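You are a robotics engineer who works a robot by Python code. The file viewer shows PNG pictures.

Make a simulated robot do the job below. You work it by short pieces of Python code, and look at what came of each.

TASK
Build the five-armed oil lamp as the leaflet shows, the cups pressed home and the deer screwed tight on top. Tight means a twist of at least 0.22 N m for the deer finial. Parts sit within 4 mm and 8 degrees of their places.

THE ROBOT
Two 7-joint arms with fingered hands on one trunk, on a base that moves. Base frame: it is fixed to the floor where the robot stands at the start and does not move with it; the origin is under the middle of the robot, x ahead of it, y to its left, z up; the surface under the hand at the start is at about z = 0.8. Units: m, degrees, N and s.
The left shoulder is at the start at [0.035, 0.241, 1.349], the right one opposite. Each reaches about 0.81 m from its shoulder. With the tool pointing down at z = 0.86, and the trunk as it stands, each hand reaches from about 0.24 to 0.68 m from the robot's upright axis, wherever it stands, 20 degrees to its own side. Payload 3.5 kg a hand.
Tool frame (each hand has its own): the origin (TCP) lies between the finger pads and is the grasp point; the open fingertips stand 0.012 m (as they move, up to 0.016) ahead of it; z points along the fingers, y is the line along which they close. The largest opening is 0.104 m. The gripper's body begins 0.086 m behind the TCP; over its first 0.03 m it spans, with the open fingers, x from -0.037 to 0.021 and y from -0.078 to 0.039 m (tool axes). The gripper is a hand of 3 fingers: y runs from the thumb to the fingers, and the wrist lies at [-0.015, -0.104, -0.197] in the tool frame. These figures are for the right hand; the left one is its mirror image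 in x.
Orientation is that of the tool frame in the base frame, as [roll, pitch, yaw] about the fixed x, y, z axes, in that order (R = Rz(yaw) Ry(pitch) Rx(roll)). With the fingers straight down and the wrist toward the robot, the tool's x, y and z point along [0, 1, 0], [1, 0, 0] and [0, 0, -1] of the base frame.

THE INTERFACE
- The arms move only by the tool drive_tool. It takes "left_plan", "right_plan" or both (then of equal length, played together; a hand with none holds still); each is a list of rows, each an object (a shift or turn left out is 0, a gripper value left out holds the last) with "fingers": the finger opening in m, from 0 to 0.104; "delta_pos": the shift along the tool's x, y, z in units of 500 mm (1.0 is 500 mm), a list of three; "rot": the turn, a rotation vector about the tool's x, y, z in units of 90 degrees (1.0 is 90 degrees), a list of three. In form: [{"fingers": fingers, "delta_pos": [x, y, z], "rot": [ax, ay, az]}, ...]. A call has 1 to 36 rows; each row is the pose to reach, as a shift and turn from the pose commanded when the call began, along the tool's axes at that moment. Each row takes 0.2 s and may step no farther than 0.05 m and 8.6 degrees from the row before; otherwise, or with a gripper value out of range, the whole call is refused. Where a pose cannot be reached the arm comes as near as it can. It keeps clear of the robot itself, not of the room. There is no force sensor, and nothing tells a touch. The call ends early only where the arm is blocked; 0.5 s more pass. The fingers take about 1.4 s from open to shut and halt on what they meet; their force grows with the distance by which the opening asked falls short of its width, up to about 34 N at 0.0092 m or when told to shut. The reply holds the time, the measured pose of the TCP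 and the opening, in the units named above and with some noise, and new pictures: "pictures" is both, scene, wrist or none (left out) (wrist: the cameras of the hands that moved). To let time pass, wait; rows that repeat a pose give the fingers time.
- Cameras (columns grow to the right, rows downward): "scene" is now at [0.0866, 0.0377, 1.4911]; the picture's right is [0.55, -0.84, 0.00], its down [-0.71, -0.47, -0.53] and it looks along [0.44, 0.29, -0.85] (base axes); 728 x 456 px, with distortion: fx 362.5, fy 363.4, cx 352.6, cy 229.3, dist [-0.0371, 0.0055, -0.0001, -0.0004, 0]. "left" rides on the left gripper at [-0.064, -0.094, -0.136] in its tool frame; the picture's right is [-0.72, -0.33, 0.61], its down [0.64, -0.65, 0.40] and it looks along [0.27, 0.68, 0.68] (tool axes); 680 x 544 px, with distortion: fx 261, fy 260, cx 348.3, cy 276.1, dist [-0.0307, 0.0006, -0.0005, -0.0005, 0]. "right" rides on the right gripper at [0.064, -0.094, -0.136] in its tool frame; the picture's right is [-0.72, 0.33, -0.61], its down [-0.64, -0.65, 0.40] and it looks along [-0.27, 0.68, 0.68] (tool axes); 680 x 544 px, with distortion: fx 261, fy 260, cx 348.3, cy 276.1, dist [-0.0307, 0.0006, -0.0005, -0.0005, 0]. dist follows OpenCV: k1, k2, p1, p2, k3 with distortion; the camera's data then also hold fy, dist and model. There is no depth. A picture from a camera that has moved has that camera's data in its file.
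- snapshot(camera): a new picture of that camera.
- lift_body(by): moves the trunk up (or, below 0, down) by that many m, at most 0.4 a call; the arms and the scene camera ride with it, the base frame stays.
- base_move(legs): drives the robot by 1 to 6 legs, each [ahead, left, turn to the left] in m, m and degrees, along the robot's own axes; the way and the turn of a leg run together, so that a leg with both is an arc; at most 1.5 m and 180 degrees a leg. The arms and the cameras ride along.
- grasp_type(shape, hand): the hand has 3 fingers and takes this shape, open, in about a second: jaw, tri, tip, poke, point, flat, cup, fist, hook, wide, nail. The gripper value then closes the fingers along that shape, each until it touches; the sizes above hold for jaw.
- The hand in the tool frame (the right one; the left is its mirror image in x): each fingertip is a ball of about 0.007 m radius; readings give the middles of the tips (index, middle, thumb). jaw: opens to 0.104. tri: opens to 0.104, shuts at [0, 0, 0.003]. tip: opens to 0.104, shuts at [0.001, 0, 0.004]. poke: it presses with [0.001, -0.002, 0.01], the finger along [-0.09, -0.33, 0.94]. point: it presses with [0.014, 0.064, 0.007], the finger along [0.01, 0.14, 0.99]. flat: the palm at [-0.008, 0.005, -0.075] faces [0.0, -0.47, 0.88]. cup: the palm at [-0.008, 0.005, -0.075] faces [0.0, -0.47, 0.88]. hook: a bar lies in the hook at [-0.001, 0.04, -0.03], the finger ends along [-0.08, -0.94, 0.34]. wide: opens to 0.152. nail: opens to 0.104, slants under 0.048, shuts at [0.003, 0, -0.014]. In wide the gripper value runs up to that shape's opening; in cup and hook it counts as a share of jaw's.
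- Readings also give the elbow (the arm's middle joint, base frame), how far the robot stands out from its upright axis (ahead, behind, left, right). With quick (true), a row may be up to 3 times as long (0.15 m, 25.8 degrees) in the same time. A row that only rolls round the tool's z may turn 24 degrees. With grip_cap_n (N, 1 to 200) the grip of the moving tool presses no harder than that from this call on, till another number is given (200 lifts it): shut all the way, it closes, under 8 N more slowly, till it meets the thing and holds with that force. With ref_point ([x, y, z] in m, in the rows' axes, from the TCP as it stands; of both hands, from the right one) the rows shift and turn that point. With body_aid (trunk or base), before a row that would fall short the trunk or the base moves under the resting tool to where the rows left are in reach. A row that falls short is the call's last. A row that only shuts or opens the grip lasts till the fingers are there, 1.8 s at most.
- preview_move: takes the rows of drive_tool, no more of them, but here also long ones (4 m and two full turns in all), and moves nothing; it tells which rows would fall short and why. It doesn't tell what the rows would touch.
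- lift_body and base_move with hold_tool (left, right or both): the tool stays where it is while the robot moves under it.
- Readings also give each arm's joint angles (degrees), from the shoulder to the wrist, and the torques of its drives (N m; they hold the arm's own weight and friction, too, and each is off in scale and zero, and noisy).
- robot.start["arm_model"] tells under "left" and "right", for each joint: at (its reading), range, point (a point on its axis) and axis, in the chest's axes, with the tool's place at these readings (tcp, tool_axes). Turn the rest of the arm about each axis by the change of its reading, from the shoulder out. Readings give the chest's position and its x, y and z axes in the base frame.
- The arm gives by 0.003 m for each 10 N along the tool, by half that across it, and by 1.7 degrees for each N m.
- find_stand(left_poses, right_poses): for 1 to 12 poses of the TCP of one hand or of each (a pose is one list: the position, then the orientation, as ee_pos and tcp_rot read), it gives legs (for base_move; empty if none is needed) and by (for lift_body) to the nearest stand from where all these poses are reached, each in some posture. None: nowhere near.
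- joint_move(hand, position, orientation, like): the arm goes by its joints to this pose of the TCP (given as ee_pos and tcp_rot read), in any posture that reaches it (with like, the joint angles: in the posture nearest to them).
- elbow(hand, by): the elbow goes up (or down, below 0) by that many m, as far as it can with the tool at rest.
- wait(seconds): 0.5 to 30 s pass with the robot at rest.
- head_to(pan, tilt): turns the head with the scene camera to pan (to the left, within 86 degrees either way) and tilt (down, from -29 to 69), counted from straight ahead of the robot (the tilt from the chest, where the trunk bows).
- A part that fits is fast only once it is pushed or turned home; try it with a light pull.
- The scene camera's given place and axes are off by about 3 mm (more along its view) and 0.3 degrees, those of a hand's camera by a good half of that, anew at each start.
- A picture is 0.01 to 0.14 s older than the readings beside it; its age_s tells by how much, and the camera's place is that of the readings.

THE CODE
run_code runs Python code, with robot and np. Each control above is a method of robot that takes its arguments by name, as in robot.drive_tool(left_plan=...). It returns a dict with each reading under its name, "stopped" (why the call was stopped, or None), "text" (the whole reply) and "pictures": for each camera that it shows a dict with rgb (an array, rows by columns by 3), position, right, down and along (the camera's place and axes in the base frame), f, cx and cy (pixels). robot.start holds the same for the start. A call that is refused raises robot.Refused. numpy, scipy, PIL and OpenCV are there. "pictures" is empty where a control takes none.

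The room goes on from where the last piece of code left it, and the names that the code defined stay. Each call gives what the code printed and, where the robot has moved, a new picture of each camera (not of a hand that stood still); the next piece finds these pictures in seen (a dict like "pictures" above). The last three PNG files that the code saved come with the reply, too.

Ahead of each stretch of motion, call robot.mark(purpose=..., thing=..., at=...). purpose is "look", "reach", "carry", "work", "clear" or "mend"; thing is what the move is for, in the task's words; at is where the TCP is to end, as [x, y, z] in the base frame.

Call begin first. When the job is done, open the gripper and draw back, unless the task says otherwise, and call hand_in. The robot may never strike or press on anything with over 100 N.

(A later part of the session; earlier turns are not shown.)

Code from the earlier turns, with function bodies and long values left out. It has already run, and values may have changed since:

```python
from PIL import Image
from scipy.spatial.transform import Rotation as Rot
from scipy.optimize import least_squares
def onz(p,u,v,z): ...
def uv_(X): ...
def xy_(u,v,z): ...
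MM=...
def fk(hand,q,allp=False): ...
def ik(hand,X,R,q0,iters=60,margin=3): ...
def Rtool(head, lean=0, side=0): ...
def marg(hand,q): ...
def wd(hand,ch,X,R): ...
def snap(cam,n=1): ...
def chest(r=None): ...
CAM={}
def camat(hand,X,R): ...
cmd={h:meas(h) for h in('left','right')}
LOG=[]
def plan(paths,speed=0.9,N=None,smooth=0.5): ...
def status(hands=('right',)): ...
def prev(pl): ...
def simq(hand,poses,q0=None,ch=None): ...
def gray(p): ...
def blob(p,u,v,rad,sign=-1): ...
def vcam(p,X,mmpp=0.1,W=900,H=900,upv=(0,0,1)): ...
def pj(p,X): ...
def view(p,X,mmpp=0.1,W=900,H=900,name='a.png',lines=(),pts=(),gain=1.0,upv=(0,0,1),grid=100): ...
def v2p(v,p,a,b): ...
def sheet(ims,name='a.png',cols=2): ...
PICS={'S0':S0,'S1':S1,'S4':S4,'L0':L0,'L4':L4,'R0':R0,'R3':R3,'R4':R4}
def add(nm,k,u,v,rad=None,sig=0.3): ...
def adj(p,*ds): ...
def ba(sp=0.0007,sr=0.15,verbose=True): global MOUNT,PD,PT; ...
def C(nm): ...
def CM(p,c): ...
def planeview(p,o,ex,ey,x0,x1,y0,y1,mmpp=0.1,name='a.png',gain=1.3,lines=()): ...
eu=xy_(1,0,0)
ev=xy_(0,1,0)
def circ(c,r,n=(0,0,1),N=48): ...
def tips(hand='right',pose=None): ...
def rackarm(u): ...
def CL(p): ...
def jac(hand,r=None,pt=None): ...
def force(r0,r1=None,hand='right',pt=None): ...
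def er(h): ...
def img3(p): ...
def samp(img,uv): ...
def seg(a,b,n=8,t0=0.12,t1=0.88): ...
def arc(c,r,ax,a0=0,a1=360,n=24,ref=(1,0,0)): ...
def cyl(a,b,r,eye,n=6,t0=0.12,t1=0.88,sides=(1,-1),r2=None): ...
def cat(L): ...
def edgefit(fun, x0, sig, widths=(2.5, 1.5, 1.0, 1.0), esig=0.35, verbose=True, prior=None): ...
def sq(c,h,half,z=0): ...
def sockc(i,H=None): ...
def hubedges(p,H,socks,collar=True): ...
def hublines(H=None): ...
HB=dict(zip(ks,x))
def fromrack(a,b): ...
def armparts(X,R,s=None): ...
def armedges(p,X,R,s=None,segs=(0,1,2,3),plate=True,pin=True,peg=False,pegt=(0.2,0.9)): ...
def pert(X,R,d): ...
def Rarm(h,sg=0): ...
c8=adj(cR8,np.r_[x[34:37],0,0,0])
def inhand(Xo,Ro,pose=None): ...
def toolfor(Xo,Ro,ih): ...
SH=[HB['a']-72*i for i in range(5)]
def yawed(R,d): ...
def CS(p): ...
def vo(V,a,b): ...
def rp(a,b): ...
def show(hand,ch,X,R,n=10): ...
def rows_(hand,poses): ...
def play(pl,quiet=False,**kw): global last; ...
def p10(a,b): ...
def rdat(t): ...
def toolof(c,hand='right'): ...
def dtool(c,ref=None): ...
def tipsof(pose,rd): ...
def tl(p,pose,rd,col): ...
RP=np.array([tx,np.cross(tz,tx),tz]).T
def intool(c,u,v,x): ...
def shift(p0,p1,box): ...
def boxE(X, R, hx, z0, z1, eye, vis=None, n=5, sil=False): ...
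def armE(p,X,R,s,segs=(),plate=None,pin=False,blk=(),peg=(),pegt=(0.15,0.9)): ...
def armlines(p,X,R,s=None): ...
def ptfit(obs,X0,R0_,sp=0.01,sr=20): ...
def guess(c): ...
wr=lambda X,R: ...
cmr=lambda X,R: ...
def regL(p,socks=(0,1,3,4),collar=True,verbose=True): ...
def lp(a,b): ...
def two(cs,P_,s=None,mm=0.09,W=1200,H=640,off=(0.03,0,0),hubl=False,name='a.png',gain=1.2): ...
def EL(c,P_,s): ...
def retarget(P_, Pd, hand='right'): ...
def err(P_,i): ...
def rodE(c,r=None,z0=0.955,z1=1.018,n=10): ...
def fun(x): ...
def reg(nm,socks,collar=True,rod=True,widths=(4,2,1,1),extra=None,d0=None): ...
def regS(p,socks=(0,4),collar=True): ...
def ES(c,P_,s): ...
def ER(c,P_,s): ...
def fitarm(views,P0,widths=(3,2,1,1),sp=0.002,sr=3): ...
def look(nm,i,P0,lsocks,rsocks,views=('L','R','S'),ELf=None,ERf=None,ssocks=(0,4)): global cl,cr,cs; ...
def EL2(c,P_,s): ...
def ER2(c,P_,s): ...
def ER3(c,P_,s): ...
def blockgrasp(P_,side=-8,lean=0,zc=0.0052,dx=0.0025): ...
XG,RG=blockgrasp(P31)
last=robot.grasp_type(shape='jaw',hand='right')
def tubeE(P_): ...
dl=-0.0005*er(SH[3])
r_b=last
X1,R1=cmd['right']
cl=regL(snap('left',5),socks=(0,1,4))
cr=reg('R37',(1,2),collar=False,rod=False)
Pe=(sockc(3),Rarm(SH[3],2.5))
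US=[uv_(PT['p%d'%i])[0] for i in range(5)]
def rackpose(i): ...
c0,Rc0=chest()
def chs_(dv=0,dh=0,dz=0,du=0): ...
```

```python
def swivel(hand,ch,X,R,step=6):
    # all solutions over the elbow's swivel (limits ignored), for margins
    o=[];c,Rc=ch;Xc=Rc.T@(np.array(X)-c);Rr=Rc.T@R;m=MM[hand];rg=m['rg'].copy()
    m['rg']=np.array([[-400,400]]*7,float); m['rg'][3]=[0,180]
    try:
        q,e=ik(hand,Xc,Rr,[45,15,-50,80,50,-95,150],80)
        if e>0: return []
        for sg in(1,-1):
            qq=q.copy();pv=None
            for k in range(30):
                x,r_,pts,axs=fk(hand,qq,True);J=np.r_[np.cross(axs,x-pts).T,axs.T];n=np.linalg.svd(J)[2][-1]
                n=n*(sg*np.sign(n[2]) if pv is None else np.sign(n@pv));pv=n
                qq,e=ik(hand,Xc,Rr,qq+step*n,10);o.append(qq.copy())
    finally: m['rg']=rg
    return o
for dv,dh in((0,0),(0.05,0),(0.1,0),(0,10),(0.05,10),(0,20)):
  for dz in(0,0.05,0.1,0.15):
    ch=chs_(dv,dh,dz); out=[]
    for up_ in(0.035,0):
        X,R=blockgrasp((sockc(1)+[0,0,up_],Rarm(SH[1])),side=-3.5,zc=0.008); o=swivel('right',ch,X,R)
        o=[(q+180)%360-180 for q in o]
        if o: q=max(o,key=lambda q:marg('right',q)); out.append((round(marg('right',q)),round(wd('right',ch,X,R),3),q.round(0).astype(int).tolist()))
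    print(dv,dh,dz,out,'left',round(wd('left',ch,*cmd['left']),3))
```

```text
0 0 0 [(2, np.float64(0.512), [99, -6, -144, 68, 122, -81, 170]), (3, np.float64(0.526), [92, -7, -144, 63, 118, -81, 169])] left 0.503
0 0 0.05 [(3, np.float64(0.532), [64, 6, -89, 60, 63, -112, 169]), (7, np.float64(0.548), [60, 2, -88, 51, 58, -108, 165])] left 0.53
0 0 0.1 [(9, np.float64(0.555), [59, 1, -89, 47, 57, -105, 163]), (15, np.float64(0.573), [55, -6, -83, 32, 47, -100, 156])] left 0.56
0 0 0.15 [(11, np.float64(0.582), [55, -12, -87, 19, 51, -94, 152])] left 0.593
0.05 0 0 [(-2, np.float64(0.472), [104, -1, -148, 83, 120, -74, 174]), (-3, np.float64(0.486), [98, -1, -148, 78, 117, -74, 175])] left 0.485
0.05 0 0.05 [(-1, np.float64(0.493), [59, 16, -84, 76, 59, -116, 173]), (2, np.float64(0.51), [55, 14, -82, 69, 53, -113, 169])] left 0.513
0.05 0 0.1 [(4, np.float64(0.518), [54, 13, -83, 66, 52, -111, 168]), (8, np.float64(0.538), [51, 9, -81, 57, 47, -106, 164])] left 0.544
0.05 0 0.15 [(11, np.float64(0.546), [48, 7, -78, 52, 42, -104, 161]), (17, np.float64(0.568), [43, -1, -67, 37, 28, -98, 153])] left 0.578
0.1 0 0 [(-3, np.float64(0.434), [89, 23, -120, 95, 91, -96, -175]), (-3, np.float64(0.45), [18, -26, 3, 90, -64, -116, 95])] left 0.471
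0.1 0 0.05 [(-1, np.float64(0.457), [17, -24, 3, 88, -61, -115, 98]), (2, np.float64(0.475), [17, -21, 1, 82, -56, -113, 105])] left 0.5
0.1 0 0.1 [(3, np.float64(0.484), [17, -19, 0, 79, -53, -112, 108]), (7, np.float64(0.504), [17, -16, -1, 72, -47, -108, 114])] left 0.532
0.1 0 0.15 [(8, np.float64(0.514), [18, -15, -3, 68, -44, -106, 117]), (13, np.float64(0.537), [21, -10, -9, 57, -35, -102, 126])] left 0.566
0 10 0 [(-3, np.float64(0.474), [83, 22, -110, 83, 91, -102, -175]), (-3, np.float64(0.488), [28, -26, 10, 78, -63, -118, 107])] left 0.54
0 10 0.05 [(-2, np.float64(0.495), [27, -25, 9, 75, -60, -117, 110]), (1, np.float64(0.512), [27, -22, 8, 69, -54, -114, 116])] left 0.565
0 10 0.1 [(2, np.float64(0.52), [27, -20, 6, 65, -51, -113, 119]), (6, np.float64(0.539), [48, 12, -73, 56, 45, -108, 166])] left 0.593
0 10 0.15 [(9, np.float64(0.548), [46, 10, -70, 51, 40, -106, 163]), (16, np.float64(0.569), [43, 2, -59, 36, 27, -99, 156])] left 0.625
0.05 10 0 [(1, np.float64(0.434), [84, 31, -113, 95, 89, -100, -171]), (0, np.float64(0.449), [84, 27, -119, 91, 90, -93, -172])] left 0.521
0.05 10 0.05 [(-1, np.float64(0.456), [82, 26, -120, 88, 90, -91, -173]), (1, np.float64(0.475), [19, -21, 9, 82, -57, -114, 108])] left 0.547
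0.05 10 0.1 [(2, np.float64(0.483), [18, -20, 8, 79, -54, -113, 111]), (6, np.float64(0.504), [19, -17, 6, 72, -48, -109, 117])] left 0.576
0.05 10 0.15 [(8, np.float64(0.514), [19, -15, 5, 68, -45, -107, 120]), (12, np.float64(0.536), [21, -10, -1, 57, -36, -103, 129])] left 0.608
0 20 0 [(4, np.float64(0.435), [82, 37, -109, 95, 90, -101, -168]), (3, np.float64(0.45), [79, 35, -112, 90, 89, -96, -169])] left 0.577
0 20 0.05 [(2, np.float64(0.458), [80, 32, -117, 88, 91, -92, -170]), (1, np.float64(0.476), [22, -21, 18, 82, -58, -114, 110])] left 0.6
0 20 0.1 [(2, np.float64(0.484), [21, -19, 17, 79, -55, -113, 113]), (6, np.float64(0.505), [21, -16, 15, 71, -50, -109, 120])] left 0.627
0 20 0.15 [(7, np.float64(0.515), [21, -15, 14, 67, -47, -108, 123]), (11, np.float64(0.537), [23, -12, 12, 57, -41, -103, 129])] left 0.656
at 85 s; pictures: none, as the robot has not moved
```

```python
for dz in(0.07,0,-0.08,-0.15,-0.25):
    ch=chs_(0,0,dz); print(dz)
    for i in(4,0):
        print('  sock',i,show('right',ch,*blockgrasp((sockc(i)+[0,0,0.04],Rarm(SH[i])),side=-3.5,zc=0.008),n=14))
    print('  slots',[round(wd('right',ch,*blockgrasp(rackpose(i),side=-3.5,zc=0.008)),3) for i in range(1,5)])
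# the empty rack hole seen earlier
V=view(c8,xy_(0.5822,-0.255,0.885),0.12,1100,650,None)
print(uv_(onz(V,758,358,0.8362)))
```

```text
0.07
  sock 4 ('0.369', [[20, 31, -53, 113, 12, -66, 29], [20, 31, -53, 113, 12, -66, 29], [15, 27, -46, 113, 11, -67, 21]])
  sock 0 ('0.445', [[61, 15, -99, 92, 30, -100, 125], [18, -2, -41, 92, -28, -101, 75], [11, -11, -30, 92, -41, -94, 65]])
  slots [np.float64(0.554), np.float64(0.593), np.float64(0.636), np.float64(0.683)]
0
  sock 4 ('0.327', [[42, 39, -70, 123, 22, -73, 45], [31, 35, -57, 123, 20, -76, 35], [28, 34, -55, 123, 19, -77, 33]])
  sock 0 ('0.411', [[15, -11, -32, 102, -41, -106, 57], [14, -14, -30, 102, -44, -104, 55], [12, -18, -26, 102, -48, -100, 52]])
  slots [np.float64(0.509), np.float64(0.551), np.float64(0.598), np.float64(0.647)]
-0.08
  sock 4 ('0.293', [[57, 41, -72, 131, 34, -81, 51], [30, 26, -43, 131, 25, -95, 26], [35, 31, -49, 131, 28, -92, 33]])
  sock 0 ('0.385', [[84, 18, -99, 109, 53, -110, 130], [82, 18, -97, 109, 52, -111, 129], [82, 18, -97, 109, 52, -111, 129]])
  slots [np.float64(0.465), np.float64(0.511), np.float64(0.561), np.float64(0.613)]
-0.15
  sock 4 ('0.279', [[73, 42, -74, 134, 48, -84, 56], [64, 39, -65, 134, 46, -90, 51], [53, 34, -53, 134, 42, -97, 43]])
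  sock 0 ('0.374', [[104, 16, -106, 112, 72, -103, 134], [95, 18, -97, 112, 66, -111, 131], [95, 18, -97, 112, 65, -111, 130]])
  slots [np.float64(0.436), np.float64(0.485), np.float64(0.537), np.float64(0.591)]
-0.25
  sock 4 ('0.289', [[90, 40, -69, 132, 68, -89, 57], [74, 33, -52, 132, 61, -103, 50], [-49, 140, 66, 132, 77, -57, 67]])
  sock 0 ('0.382', [[112, 18, -96, 110, 81, -111, 126], [112, 18, -96, 110, 81, -111, 126], [111, 18, -95, 110, 81, -111, 126]])
  slots [np.float64(0.411), np.float64(0.463), np.float64(0.517), np.float64(0.573)]
[ 0.5806 -0.2972  0.8362]
at 85 s; pictures: none, as the robot has not moved
```

```python
def regpts(nm,obs,verbose=True):
    c0_=CM(PICS[nm],nm[0]); w=np.array([0.0015]*3+[np.radians(0.12)]*3)
    f=lambda y:np.r_[np.concatenate([(pj(adj(c0_,y*w),PT[k])-q)/0.3 for k,q in obs.items()]),y]
    s=least_squares(f,np.zeros(6),loss='soft_l1',f_scale=2); PD[nm]=s.x*w
    if verbose: print(nm,(PD[nm][:3]*1000).round(1),np.degrees(PD[nm][3:]).round(2),{k:(e*.3).round(1).tolist() for k,e in zip(obs,s.fun[:-6].reshape(-1,2))})
    return C(nm)
HOLE={'d1':0.003,'d2':0.003,'d3':0.003,'d4':0.003,'d5':0.003,'disc':0.004,'cone':0.004}
def regtray(nm,keys,verbose=True):
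    c=CM(PICS[nm],nm[0]);obs={}
    for k in keys:
        q=pj(c,PT[k]); rad=HOLE[k]*c['f']/((PT[k]-c['position'])@c['along'])
        if 12<q[0]<668 and 12<q[1]<532: obs[k]=blob(PICS[nm],*q,rad*1.5+4)
    return regpts(nm,obs,verbose)
c8=regtray('R8',['d1','d2','d5','disc','cone']); c7=regtray('R7',['d1','d5','disc','cone'])
RK={}
for i in range(1,5):
    P0=rackpose(i)
    def E1(c,P_,s): return (c,*armE(c,*P_,s,segs=[0,1,2,3,4],plate=(0,360),pin=True))
    def E2(c,P_,s): return (c,*armE(c,*P_,s,segs=[0,1,2,3,4,(5,0.05,0.5,(1,-1))],plate=(0,360),pin=True,blk=[(2,0,1),(0,1,0),(1,1,0)]))
    def E3(c,P_,s): return (c,*armE(c,*P_,s,segs=[3,4],plate=(0,360)))
    vs=[(C('R4'),E1),(C('R5'),E1),(c8,E2),(C('S4'),E2),(C('R0'),E2),(C('L0'),E3)]+([(C('L4'),E3)] if i<3 else [])
    RK[i]=fitarm(vs,P0,widths=(2,1.5,1),sp=0.001,sr=1.5); print(i,uv_(RK[i][0]),np.degrees(Rot.from_matrix(Rarm(109).T@RK[i][1]).as_rotvec()).round(1))
view(c8,xy_(0.70,-0.27,0.845),0.2,1000,800,'a.png',gain=1.4,lines=sum([armlines(c8,*RK[i]) for i in RK],[]));
```

```text
R8 [0.5 2.1 0.5] [0.03 0.1  0.03] {'d1': [-0.1, -0.1], 'd2': [0.1, 0.2], 'd5': [-0.1, 0.0], 'disc': [0.2, -0.2], 'cone': [-0.1, -0.0]}
R7 [0.  0.8 0.3] [0.02 0.02 0.06] {'d1': [0.0, 0.0], 'd5': [-0.1, -0.1], 'disc': [0.1, -0.0], 'cone': [-0.0, 0.1]}
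edge rms px 0.34 used ['72/92', '63/92', '80/119', '91/119', '103/119', '37/44', '35/44']
1 [ 0.6421 -0.2994  0.8409] [-1.5  6.8 -1.5]
edge rms px 0.32 used ['73/92', '69/92', '78/119', '93/119', '91/119', '42/44', '35/44']
2 [ 0.7038 -0.2995  0.8397] [-3.   5.9 -1.9]
edge rms px 0.33 used ['78/92', '69/92', '93/119', '97/119', '96/119', '38/44']
3 [ 0.7664 -0.2996  0.8391] [-2.7  6.  -2.2]
edge rms px 0.36 used ['81/92', '68/92', '98/119', '91/119', '90/119', '44/44']
4 [ 0.8287 -0.2995  0.839 ] [-2.6  6.  -2.1]
at 85 s; pictures: a.png
```

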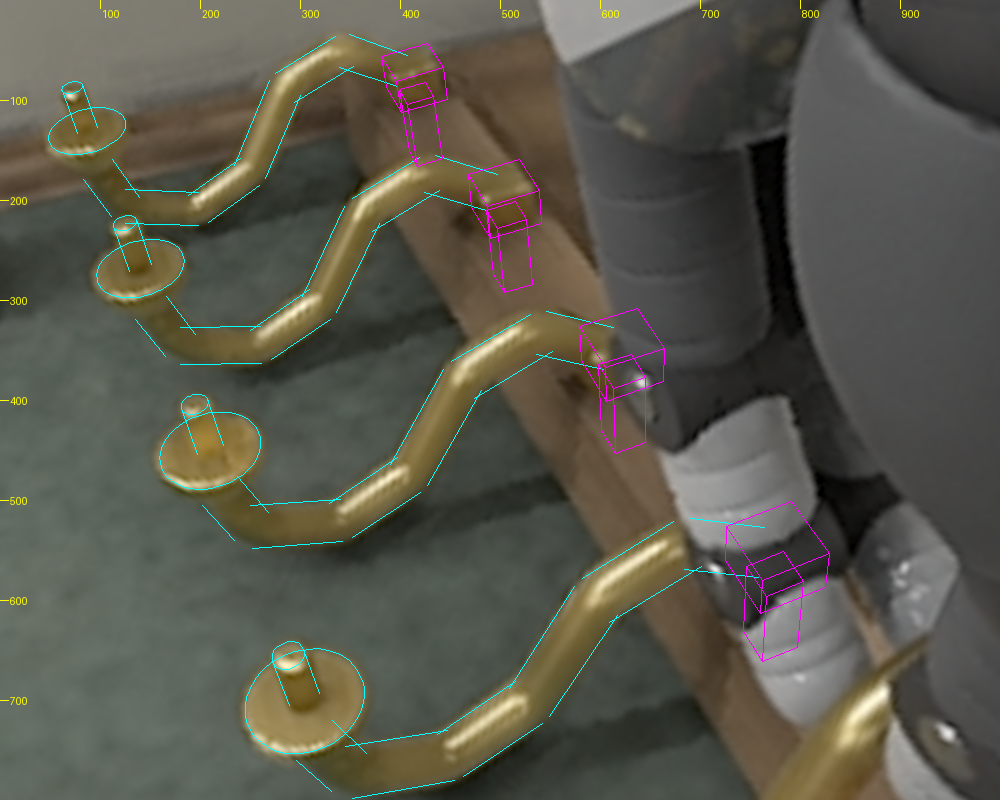

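```python
def rackpose(i): return xy_(US[i]-0.001,-0.299,0.8382),Rarm(109,4.0)
XG,RG=blockgrasp(rackpose(3),side=-3.0,zc=0.007); print(uv_(XG),Rot.from_matrix(RG).as_euler('xyz',degrees=True))
X1,R1=cmd['right']; MID=xy_(0.66,-0.25,1.0)
pl=plan({'right':[(X1+[0.01,-0.04,0.04],Rtool(150,0,-6)),([0.45,0.22,1.02],Rtool(105,0,-5)),([0.62,0.10,1.01],Rtool(50,0,-5)),(MID,RG,0.026)]},speed=0.95)
prev(pl)
for (X,R,f),(q,e,el) in list(zip(pl['right'],simq('right',pl['right'])))[::3]: print(uv_(X),q.round(0),round(e,3),uv_(el))
```

```text
[ 0.7666 -0.2956  0.8486] [180.   7. 109.]
20 rows; every row is in reach
right fingertips at the last pose, as now bent (base frame): [[0.721, -0.01, 0.995], [0.725, -0.026, 0.997], [0.687, -0.028, 0.996]]
[0.4068 0.2226 0.9844] [ 52.  51. -72. 112.  86. -55. -55.] 0 [ 0.4657 -0.1353  1.2195]
[0.4332 0.1494 1.0176] [ 48.  70. -68. 124.  84. -47. -38.] 0 [ 0.4451 -0.2191  1.2686]
[0.482  0.0823 1.0194] [ 43.  86. -68. 127.  78. -34. -20.] 0 [ 0.4118 -0.2725  1.3189]
[0.533  0.0117 1.017 ] [ 40.  96. -71. 124.  65. -23.   5.] 0 [ 0.3841 -0.2975  1.3605]
[ 0.5851 -0.0605  1.0128] [ 44. 101. -78. 119.  49. -21.  35.] 0 [ 0.3674 -0.3077  1.3768]
[ 0.6298 -0.1455  1.0073] [ 49. 103. -85. 110.  41. -25.  57.] 0 [ 0.3573 -0.3136  1.3799]
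[ 0.6574 -0.241   1.0006] [ 50. 104. -89.  99.  42. -27.  68.] 0 [ 0.3543 -0.3154  1.379 ]
at 85 s; pictures: scene
```

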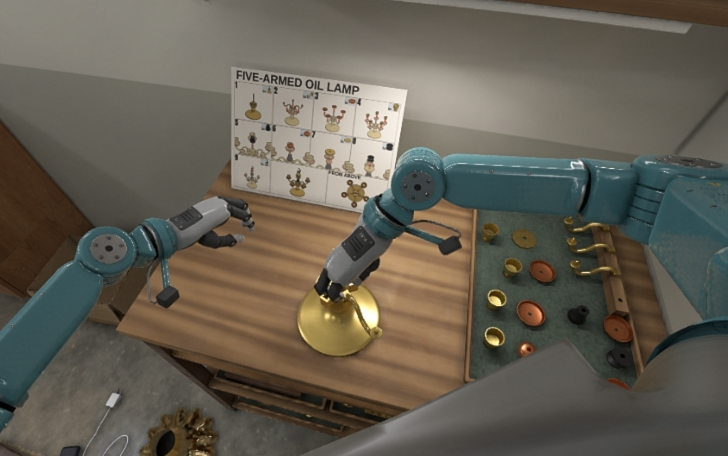

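```python
robot.mark(purpose='reach',thing='the second lamp arm in the rack',at=XG.tolist())
last=robot.elbow(hand='right',by=-0.10); status()
rr_=prev(pl)
sq_=simq('right',pl['right']); print('elbow v min',min(uv_(s[2])[1] for s in sq_), sq_[-1][0].round(0))
if 'every row' in rr_['text'] and min(uv_(s[2])[1] for s in sq_)>-0.30:
    play(pl)
    last=robot.lift_body(by=-0.15,hold_tool='both'); status(('left','right')); print(last['chest axes'],[l for l in last['text'].split('\n') if l.split(':')[0] not in last])
```

```text
right pos [0.3108 0.3503 0.9767] meas-cmd mm [ 0.8 -0.6  0.2] rot [ 0.05 -0.13  0.14] w 0.0223 q [24.3, 34.0, -34.0, 109.4, 70.4, -81.3, -63.5] tq [8.52, 3.64, 4.68, 3.46, 0.43, 0.55, -0.03] elbow [0.4032, 0.0229, 1.1169]
t 86.8 chest [0.003, 0.1388, 1.3508] stopped None
20 rows; every row is in reach
right fingertips at the last pose, as now bent (base frame): [[0.721, -0.01, 0.995], [0.725, -0.026, 0.997], [0.687, -0.028, 0.996]]
elbow v min -0.2913289083759272 [-25.  45.  43.  98.  37. -66.  12.]
right pos [ 0.7064 -0.0204  0.9994] meas-cmd mm [ 1.   1.1 -0.6] rot [-0.09 -0.03  0.  ] w 0.0259 q [-21.9, 43.6, 43.5, 97.3, 36.0, -67.3, 9.8] tq [1.12, 10.72, 5.96, 3.31, -0.14, 0.84, -0.12] elbow [0.3558, -0.1652, 1.1546]
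t 91.2 chest [0.0032, 0.1388, 1.3512] stopped None
left pos [0.3    0.5718 0.9803] meas-cmd mm [0.5 0.3 2.3] rot [ 0.06 -0.31  0.1 ] w 0.0115 q [56.3, 32.2, -52.3, 100.6, 72.6, -40.5, -15.9] tq [13.29, 1.44, 4.96, 2.62, 0.31, 0.72, -0.03] elbow [-0.1556, 0.5761, 1.031]
right pos [ 0.7061 -0.02    0.9999] meas-cmd mm [ 0.7  1.5 -0.1] rot [-0.19 -0.07  0.1 ] w 0.0259 q [-23.1, 52.5, 65.8, 108.9, 48.6, -89.3, 9.6] tq [1.17, 11.57, 5.75, 1.69, -0.16, 0.86, -0.06] elbow [0.3928, -0.1679, 1.051]
t 94.0 chest [0.0215, 0.1649, 1.2006] stopped None
[[0.5732, 0.8087, -0.1323], [-0.8158, 0.5783, 0.0], [0.0765, 0.1079, 0.9912]] []
at 94 s; pictures: scene, right
```

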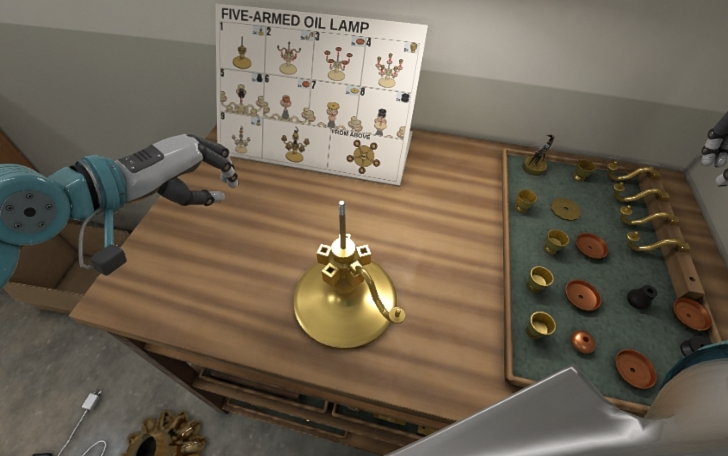

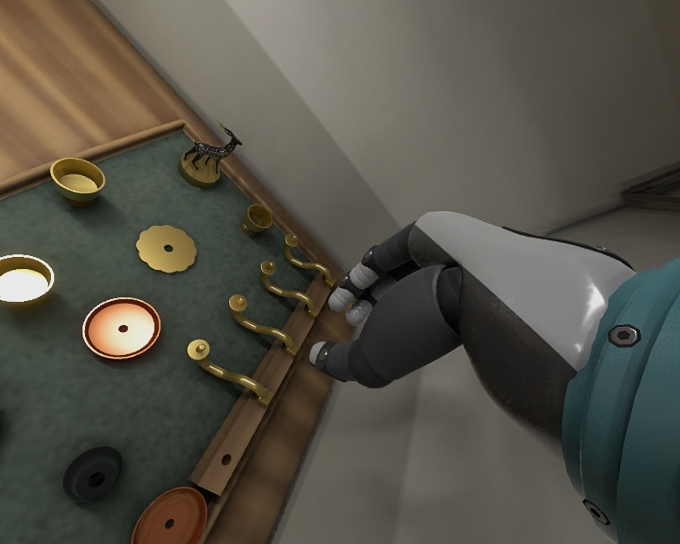

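```python
PICS['R38']=snap('right',4); PICS['S38']=snap('scene',4); PICS['L38']=snap('left',4)
for k in ('R38','S38','L38'): Image.fromarray(PICS[k]['rgb']).resize((PICS[k]['rgb'].shape[1]*2,PICS[k]['rgb'].shape[0]*2),Image.BICUBIC).save(k+'.png')
```

```text
at 94 s; pictures: R38.png, S38.png, L38.png
```

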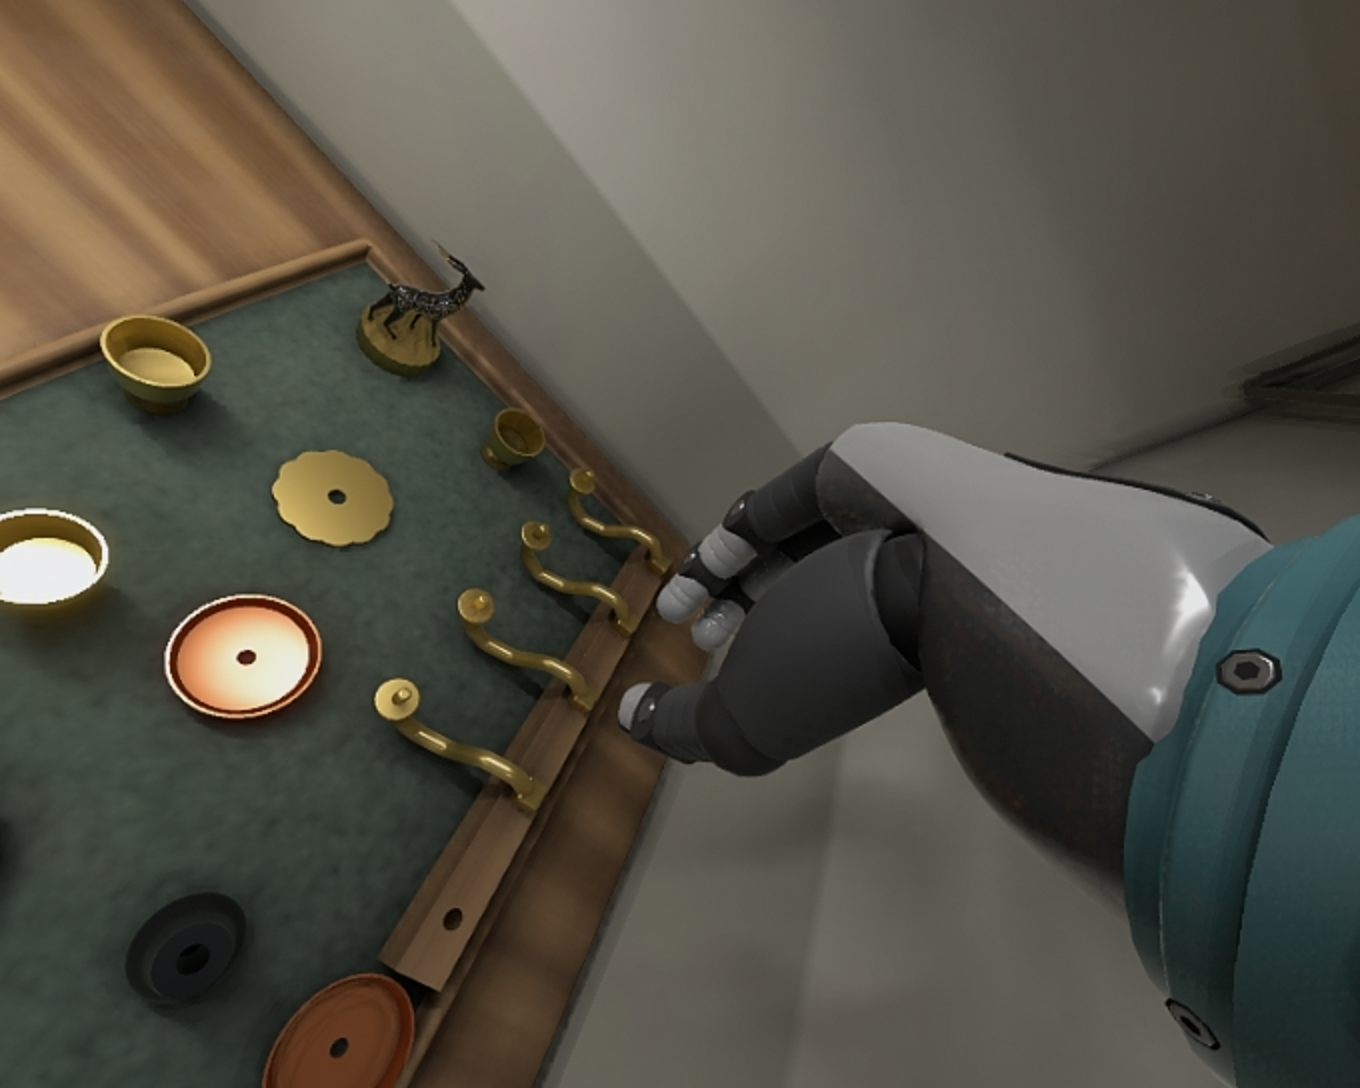

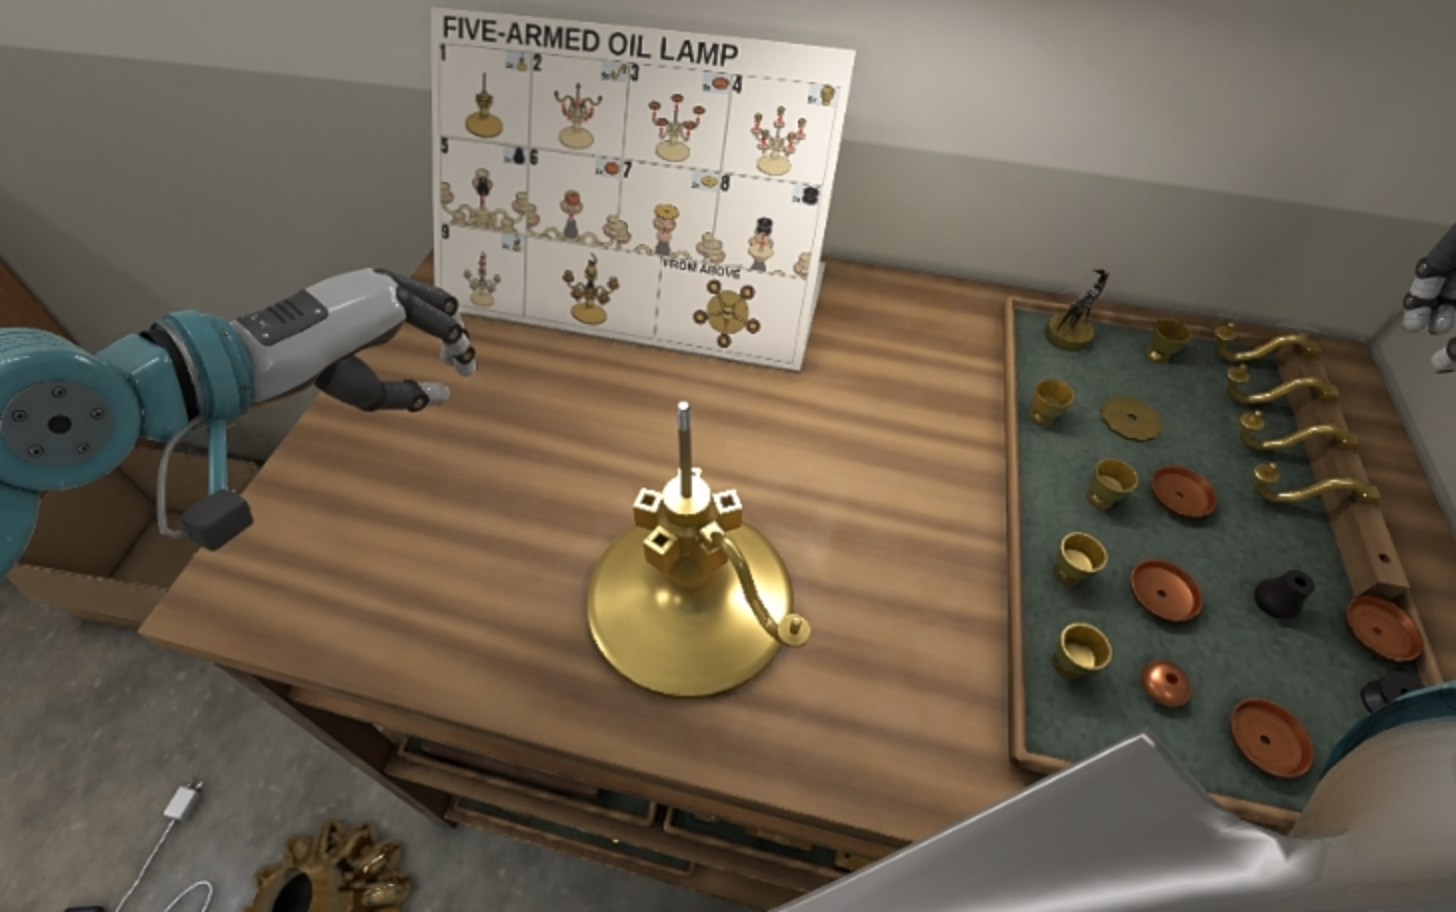

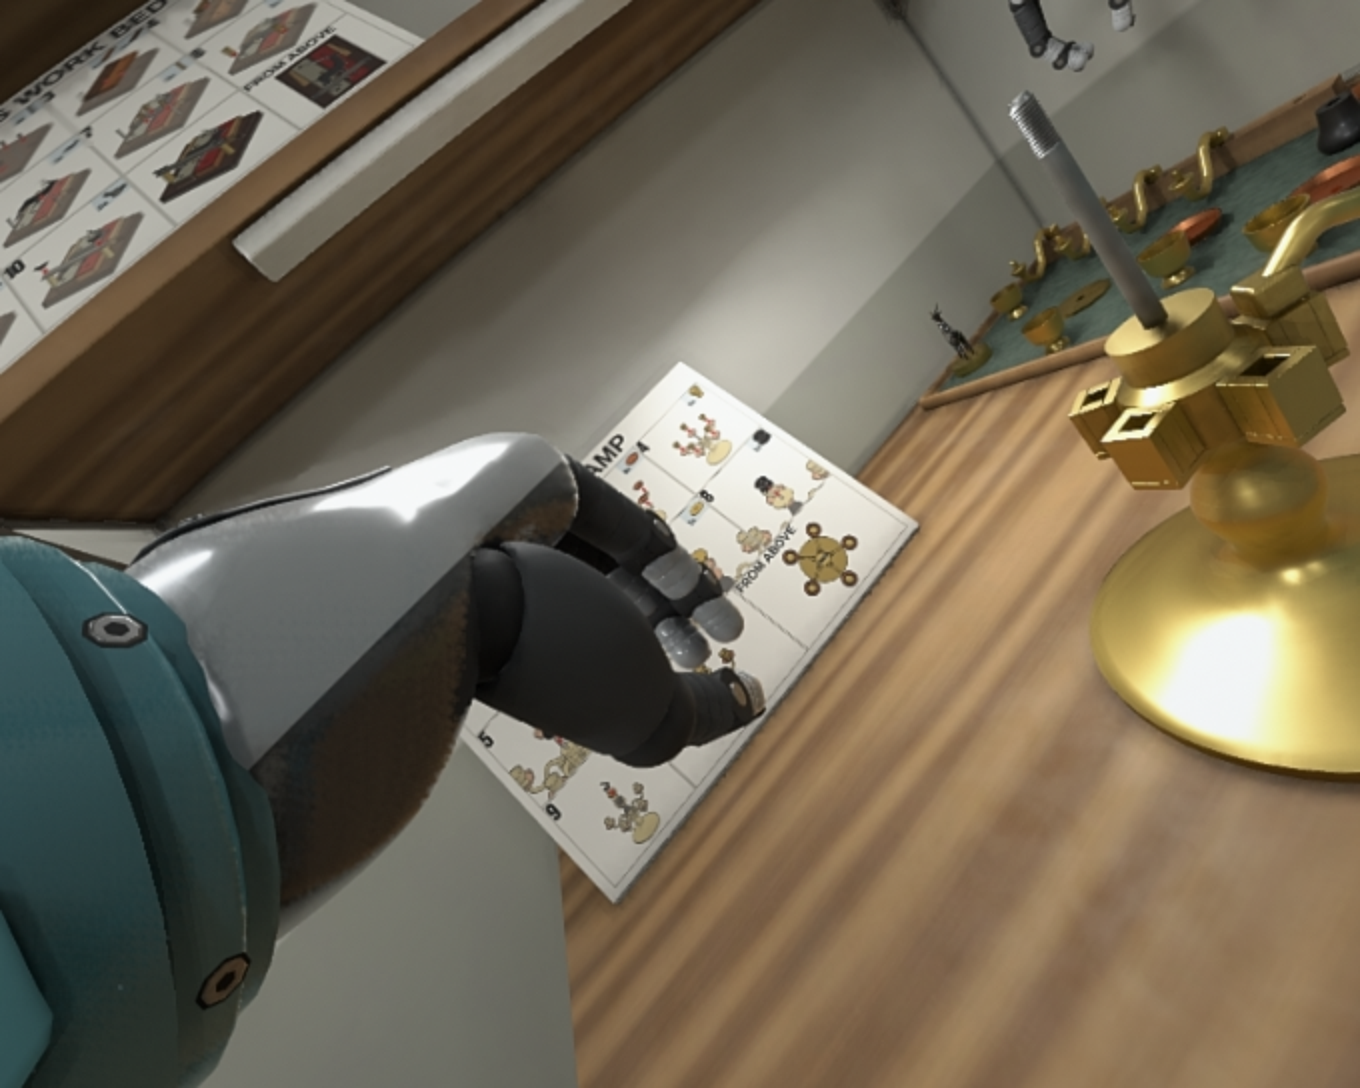

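```python
print(PT,HOLE)
c=regtray('R38',['d1','disc','d5'])
print(dtool(c))
ims=[view(c,rackpose(i)[0]+rackpose(i)[1]@np.array([0.04,0,0]),0.14,800,600,None,gain=1.4,lines=armlines(c,*rackpose(i)))['im'] for i in (1,2,3,4)]
sheet(ims,'a.png',2)
pl=plan({'right':[(XG+[0,0,0.04],RG,0.026)]}); prev(pl)
print(XG,uv_(XG))
```

```text
{'collar': array([0.3236, 0.3856, 0.9482]), 'cone': array([ 0.5769, -0.03  ,  0.8445]), 'd1': array([0.6448, 0.0608, 0.8136]), 'd2': array([0.5317, 0.0536, 0.8129]), 'd3': array([ 0.4488, -0.0387,  0.8118]), 'd4': array([ 0.4579, -0.1266,  0.8121]), 'd5': array([ 0.5919, -0.1063,  0.8128]), 'disc': array([0.719 , 0.1204, 0.8132]), 'lbl': array([0.4658, 0.8253, 0.809 ]), 'lbr': array([0.6093, 0.4316, 0.8002]), 'ltl': array([0.6064, 0.8728, 1.066 ]), 'ltr': array([0.7408, 0.4793, 1.0674]), 'p0': array([ 0.619 , -0.0112,  0.847 ]), 'p1': array([0.6778, 0.009 , 0.847 ]), 'p2': array([0.736 , 0.0289, 0.8476]), 'p3': array([0.7947, 0.0497, 0.8474]), 'p4': array([0.8541, 0.07  , 0.8462]), 'pin0': array([ 0.618 , -0.0105,  0.8603]), 'pin1': array([0.6765, 0.0098, 0.8599]), 'rod': array([0.3232, 0.3855, 1.0374]), 's0': array([0.3167, 0.4139, 0.9286]), 's1': array([0.3485, 0.4008, 0.929 ]), 's2': array([0.3456, 0.3665, 0.9288]), 's3': array([0.3125, 0.3587, 0.9288]), 's4': array([0.2946, 0.3877, 0.9287])} {'d1': 0.003, 'd2': 0.003, 'd3': 0.003, 'd4': 0.003, 'd5': 0.003, 'disc': 0.004, 'cone': 0.004}
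R38 [0.3 0.1 1.2] [0.02 0.03 0.01] {'d1': [-0.0, 0.1], 'disc': [0.1, -0.0], 'd5': [-0.0, -0.1]}
(array([ 0.3,  1.4, -0.2]), array([-0.17, -0.2 ,  0.2 ]))
6 rows; every row is in reach
right fingertips at the last pose, as now bent (base frame): [[0.838, -0.018, 0.883], [0.843, -0.034, 0.885], [0.801, -0.037, 0.884]]
[ 0.8211 -0.0299  0.8486] [ 0.7666 -0.2956  0.8486]
at 94 s; pictures: scene, a.png
```

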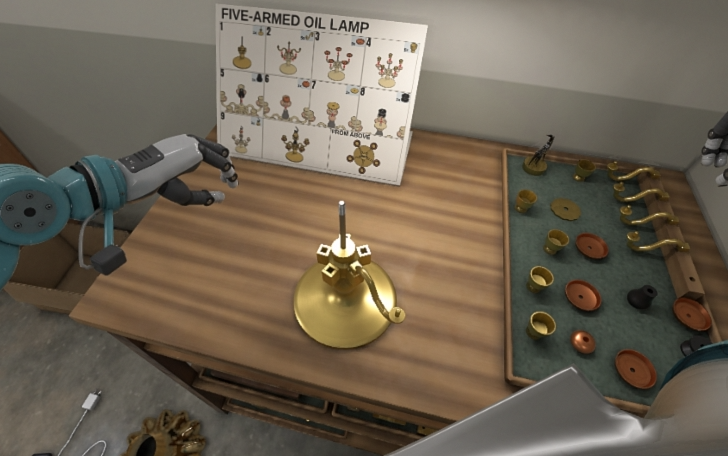

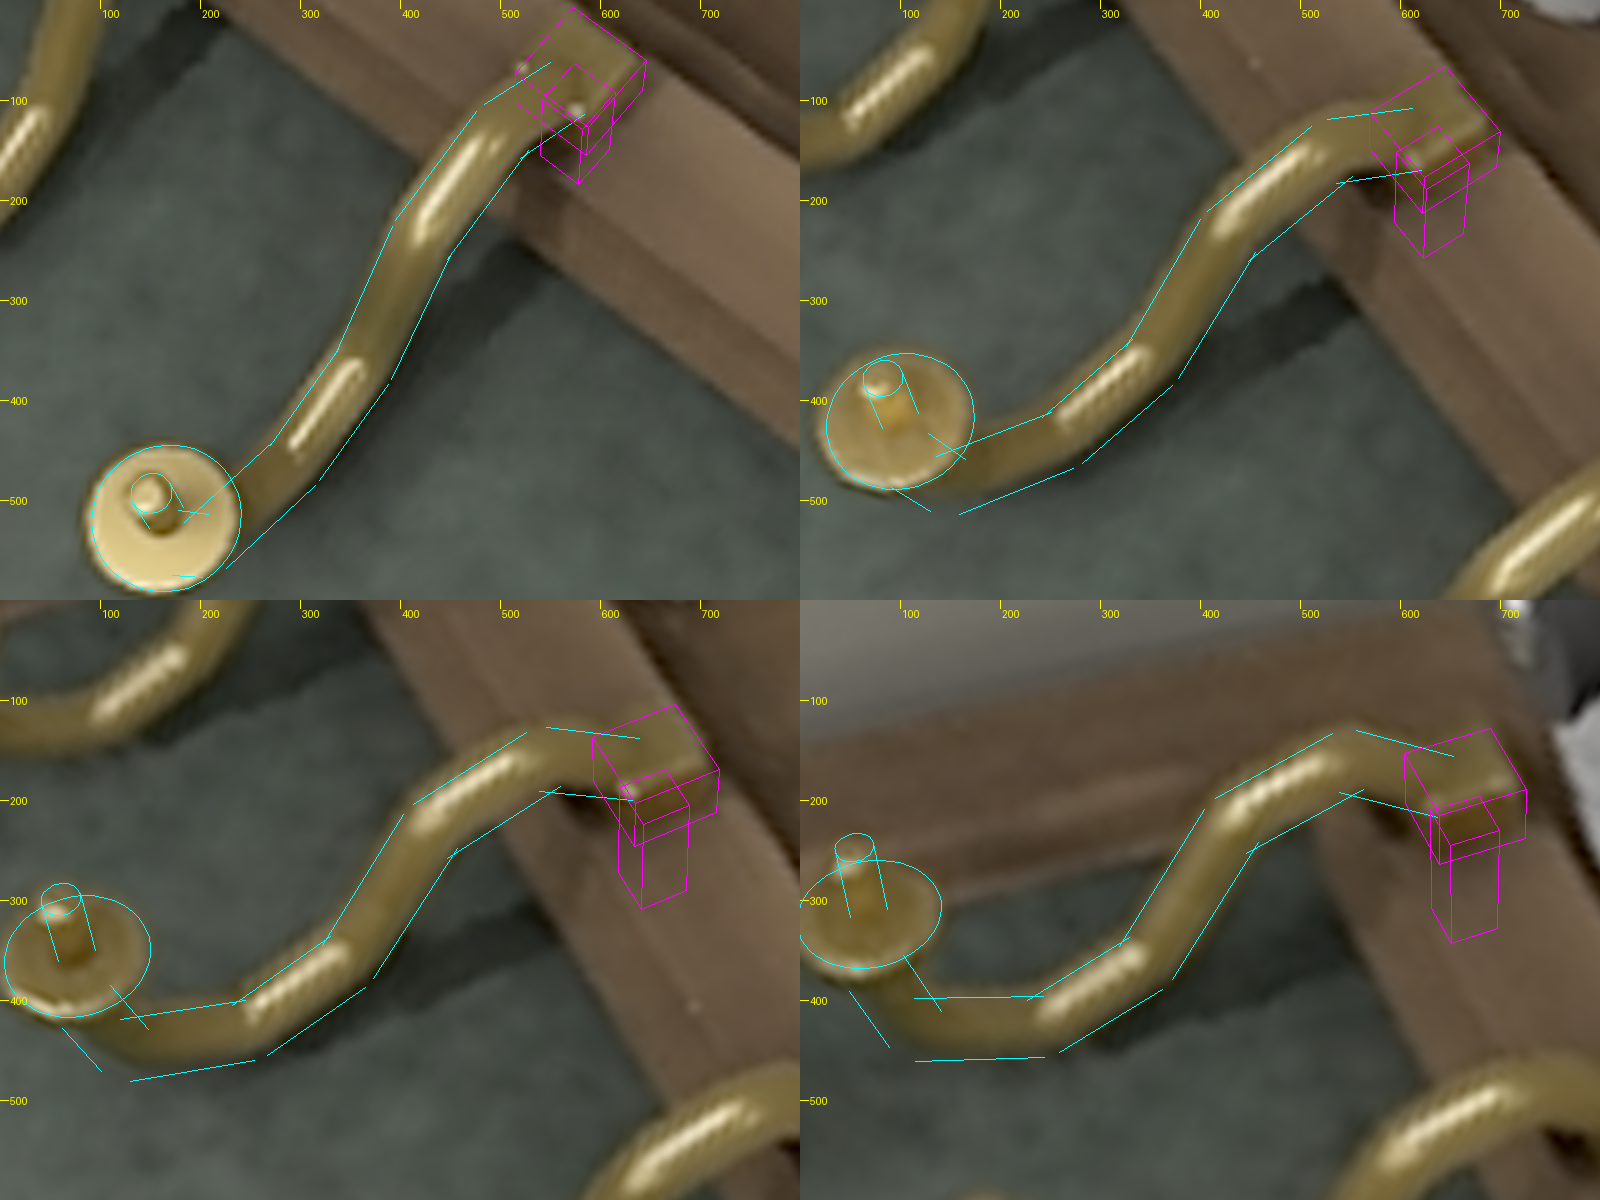

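```python
P3=(rackpose(3)[0]+0.0008*ev,rackpose(3)[1])
XG,RG=blockgrasp(P3,side=-5.5,zc=0.007)
robot.mark(purpose='reach',thing='second lamp arm',at=XG.tolist())
pl=plan({'right':[(XG+[0,0,0.06]-0.008*eu,RG,0.026),(XG+[0,0,0.017],RG,0.026)]},speed=0.8)
r=prev(pl)
if 'every row' in r['text']: play(pl)
PICS['R39']=snap('right',5)
print(last['right_fingertips'])
c=regtray('R39',['d1','disc']); print(dtool(c))
v=view(c,P3[0]+P3[1]@np.array([0.03,0,0]),0.1,1300,900,'a.png',gain=1.4,lines=armlines(c,*P3)+tl(c,toolof(c),last,(255,255,0)))
```

```text
7 rows; every row is in reach
right fingertips at the last pose, as now bent (base frame): [[0.838, -0.017, 0.859], [0.843, -0.033, 0.862], [0.801, -0.036, 0.861]]
right pos [ 0.8214 -0.0288  0.8633] meas-cmd mm [ 0.6  0.2 -2.1] rot [0.09 0.03 0.2 ] w 0.026 q [-5.3, 60.7, 31.6, 67.7, 47.7, -56.3, 0.5] tq [2.94, 14.41, 6.29, 2.73, -0.07, 0.86, -0.07] elbow [0.4452, -0.1171, 1.0623]
t 95.8 chest [0.0213, 0.1647, 1.2007] stopped None
[[0.0058, 0.0197, 0.0039], [-0.0116, 0.0211, 0.0037], [-0.0009, -0.0207, 0.0031]]
Traceback (most recent call last):
  File "code91", line 10, in <module>
    c=regtray('R39',['d1','disc']); print(dtool(c))
  File "code83", line 14, in regtray
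    return regpts(nm,obs,verbose)
  File "code83", line 5, in regpts
    s=least_squares(f,np.zeros(6),loss='soft_l1',f_scale=2); PD[nm]=s.x*w
  File "code83", line 4, in <lambda>
    f=lambda y:np.r_[np.concatenate([(pj(adj(c0_,y*w),PT[k])-q)/0.3 for k,q in obs.items()]),y]
                     ~~~~~~~~~~~~~~^^^^^^^^^^^^^^^^^^^^^^^^^^^^^^^^^^^^^^^^^^^^^^^^^^^^^^^^^
ValueError: need at least one array to concatenate
at 96 s; pictures: scene, right
```

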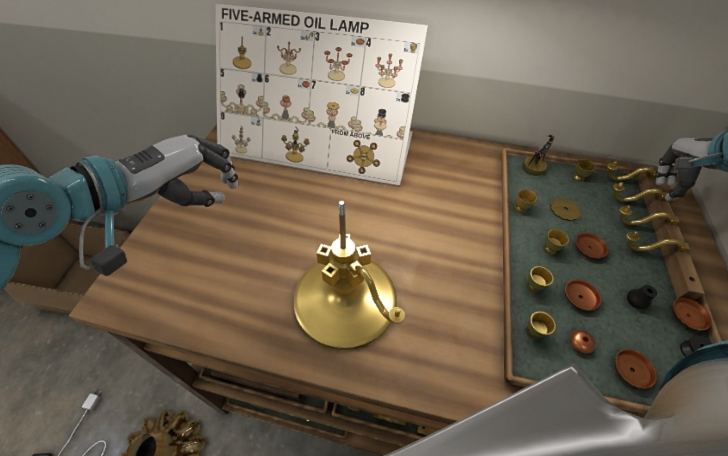

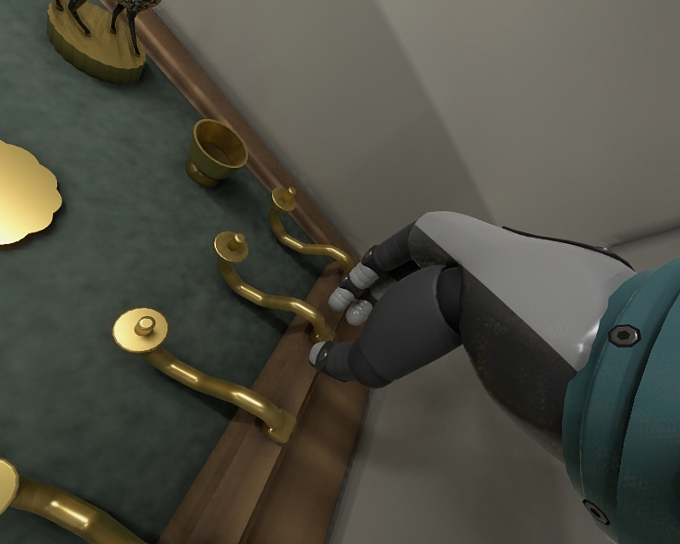

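```python
def fitrack(names,slots,verbose=True):
    # joint fit: slot poses (x,y,z,heading,sag) and camera corrections
    base={n:C(n) for n in names}; free=[n for n in names if n not in PD]
    def poses(x): return {i:(RP[i][0]+x[5*k:5*k+3], Rot.from_rotvec([0,0,x[5*k+3]]).as_matrix()@RP[i][1]@Rot.from_rotvec([0,x[5*k+4],0]).as_matrix()) for k,i in enumerate(slots)}
    o=5*len(slots)
    def cams(x): return {n:(adj(base[n],x[o+6*free.index(n):o+6*free.index(n)+6]) if n in free else base[n]) for n in names}
    def fun(x):
        Ps=poses(x); return [(c,*tubeE(Ps[i])(c)[0]) for n,c in cams(x).items() for i in slots]
    sig=[0.001,0.001,0.0005,np.radians(0.7),np.radians(0.7)]*len(slots)+([0.0015]*3+[np.radians(0.12)]*3)*len(free)
    x,sd=edgefit(fun,np.zeros(len(sig)),sig,widths=(4,2,1.5,1),verbose=verbose)
    for k,n in enumerate(free): PD[n]=x[o+6*k:o+6*k+6]
    Ps=poses(x)
    for k,i in enumerate(slots): print(i,uv_(Ps[i][0]),np.degrees(x[5*k+3:5*k+5]).round(1))
    return Ps
RP={i:(rackpose(i)[0]+0.0005*ev,rackpose(i)[1]) for i in range(5)}
PD.pop('R39',None)
Ps=fitrack(['R38','R39'],[2,3,4]); c=C('R39'); print(dtool(c))
P3=Ps[3]
T=toolof(c)
print('tips in arm frame',[(1000*P3[1].T@(t-P3[0])).round(1) for t in tipsof(T,last)])
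v=view(c,P3[0]+P3[1]@np.array([0.03,0,0]),0.1,1300,900,'a.png',gain=1.5,lines=armlines(c,*P3)+armlines(c,*Ps[2])+tl(c,T,last,(255,255,0)))
```

```text
edge rms px 0.31 used ['63/68', '51/68', '58/68', '59/68', '61/68', '60/68']
2 [ 0.7048 -0.2987  0.8428] [-0.1  2.6]
3 [ 0.7655 -0.2982  0.8423] [0.2 0.4]
4 [ 0.8284 -0.2983  0.8384] [0.1 0. ]
(array([ 0.8,  1.5, -2.8]), array([1.07, 1.49, 0.39]))
tips in arm frame [array([  8.8, -21.9,  16. ]), array([ -8.6, -23.4,  17.3]), array([ 1.9, 18.4, 18. ])]
at 96 s; pictures: a.png
```

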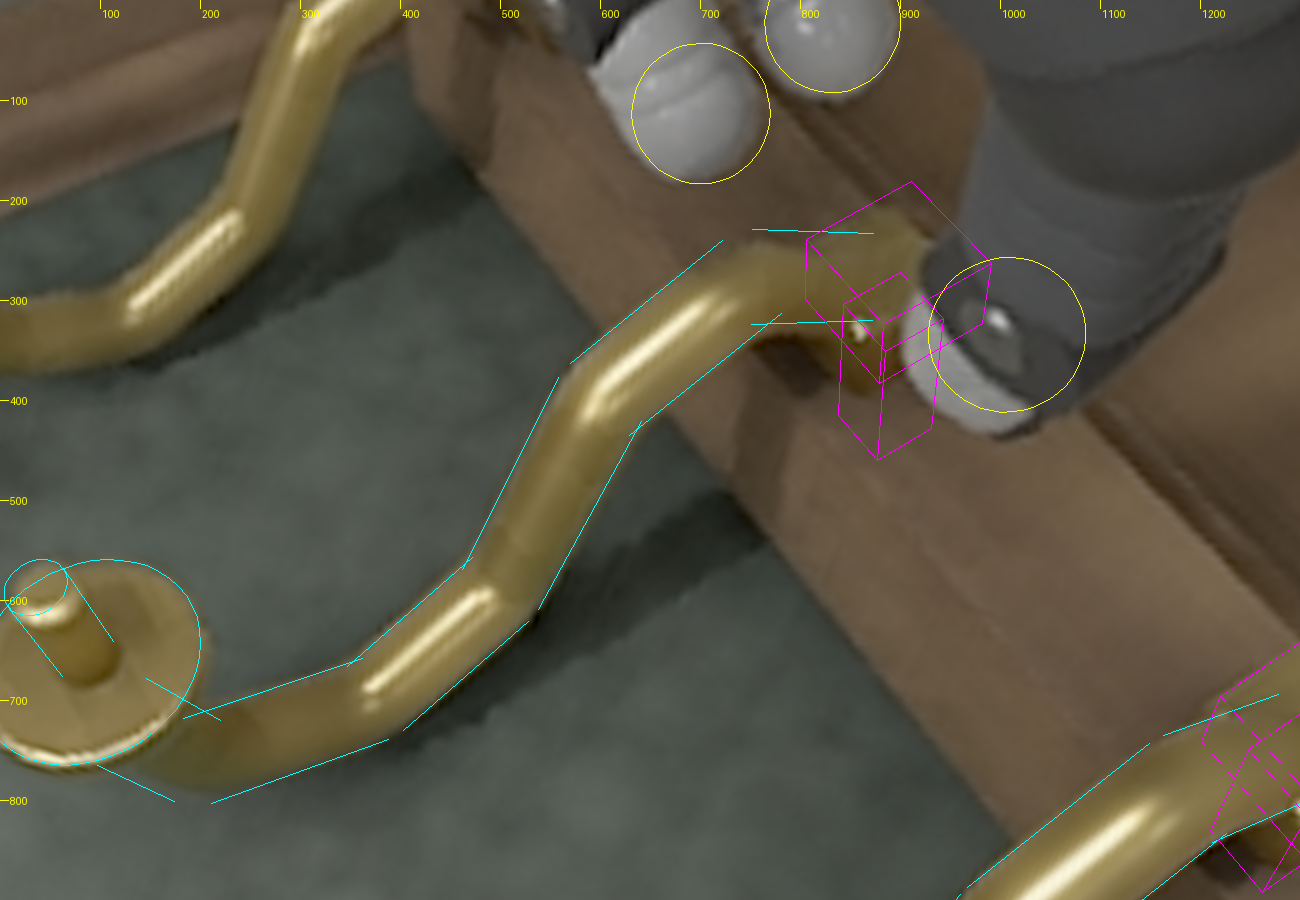

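```python
c=CM(PICS['R39'],'R'); print(dtool(c)); T=toolof(c)
print(MOUNT, CAM['right'])
ims=[view(c,RP[i][0]+RP[i][1]@np.array([0.04,0,0]),0.13,1000,700,None,gain=1.5,lines=armlines(c,*RP[i])+tl(c,T,last,(255,255,0)))['im'] for i in (2,3,4)]
sheet(ims,'a.png',2)
```

```text
(array([-1. ,  1.2, -0.9]), array([0.07, 0.1 , 0.13]))
{'S': array([ 0.0006,  0.0041, -0.0037, -0.0003, -0.0002, -0.0006]), 'L': array([-0.001 ,  0.0002,  0.002 , -0.002 , -0.0008,  0.0008]), 'R': array([0.0007, 0.0004, 0.0007, 0.0003, 0.0015, 0.0007])} (array([ 0.0644, -0.0938, -0.136 ]), array([[-0.7199, -0.6398, -0.269 ],
       [ 0.3254, -0.6535,  0.6834],
       [-0.613 ,  0.4045,  0.6787]]))
at 96 s; pictures: a.png
```

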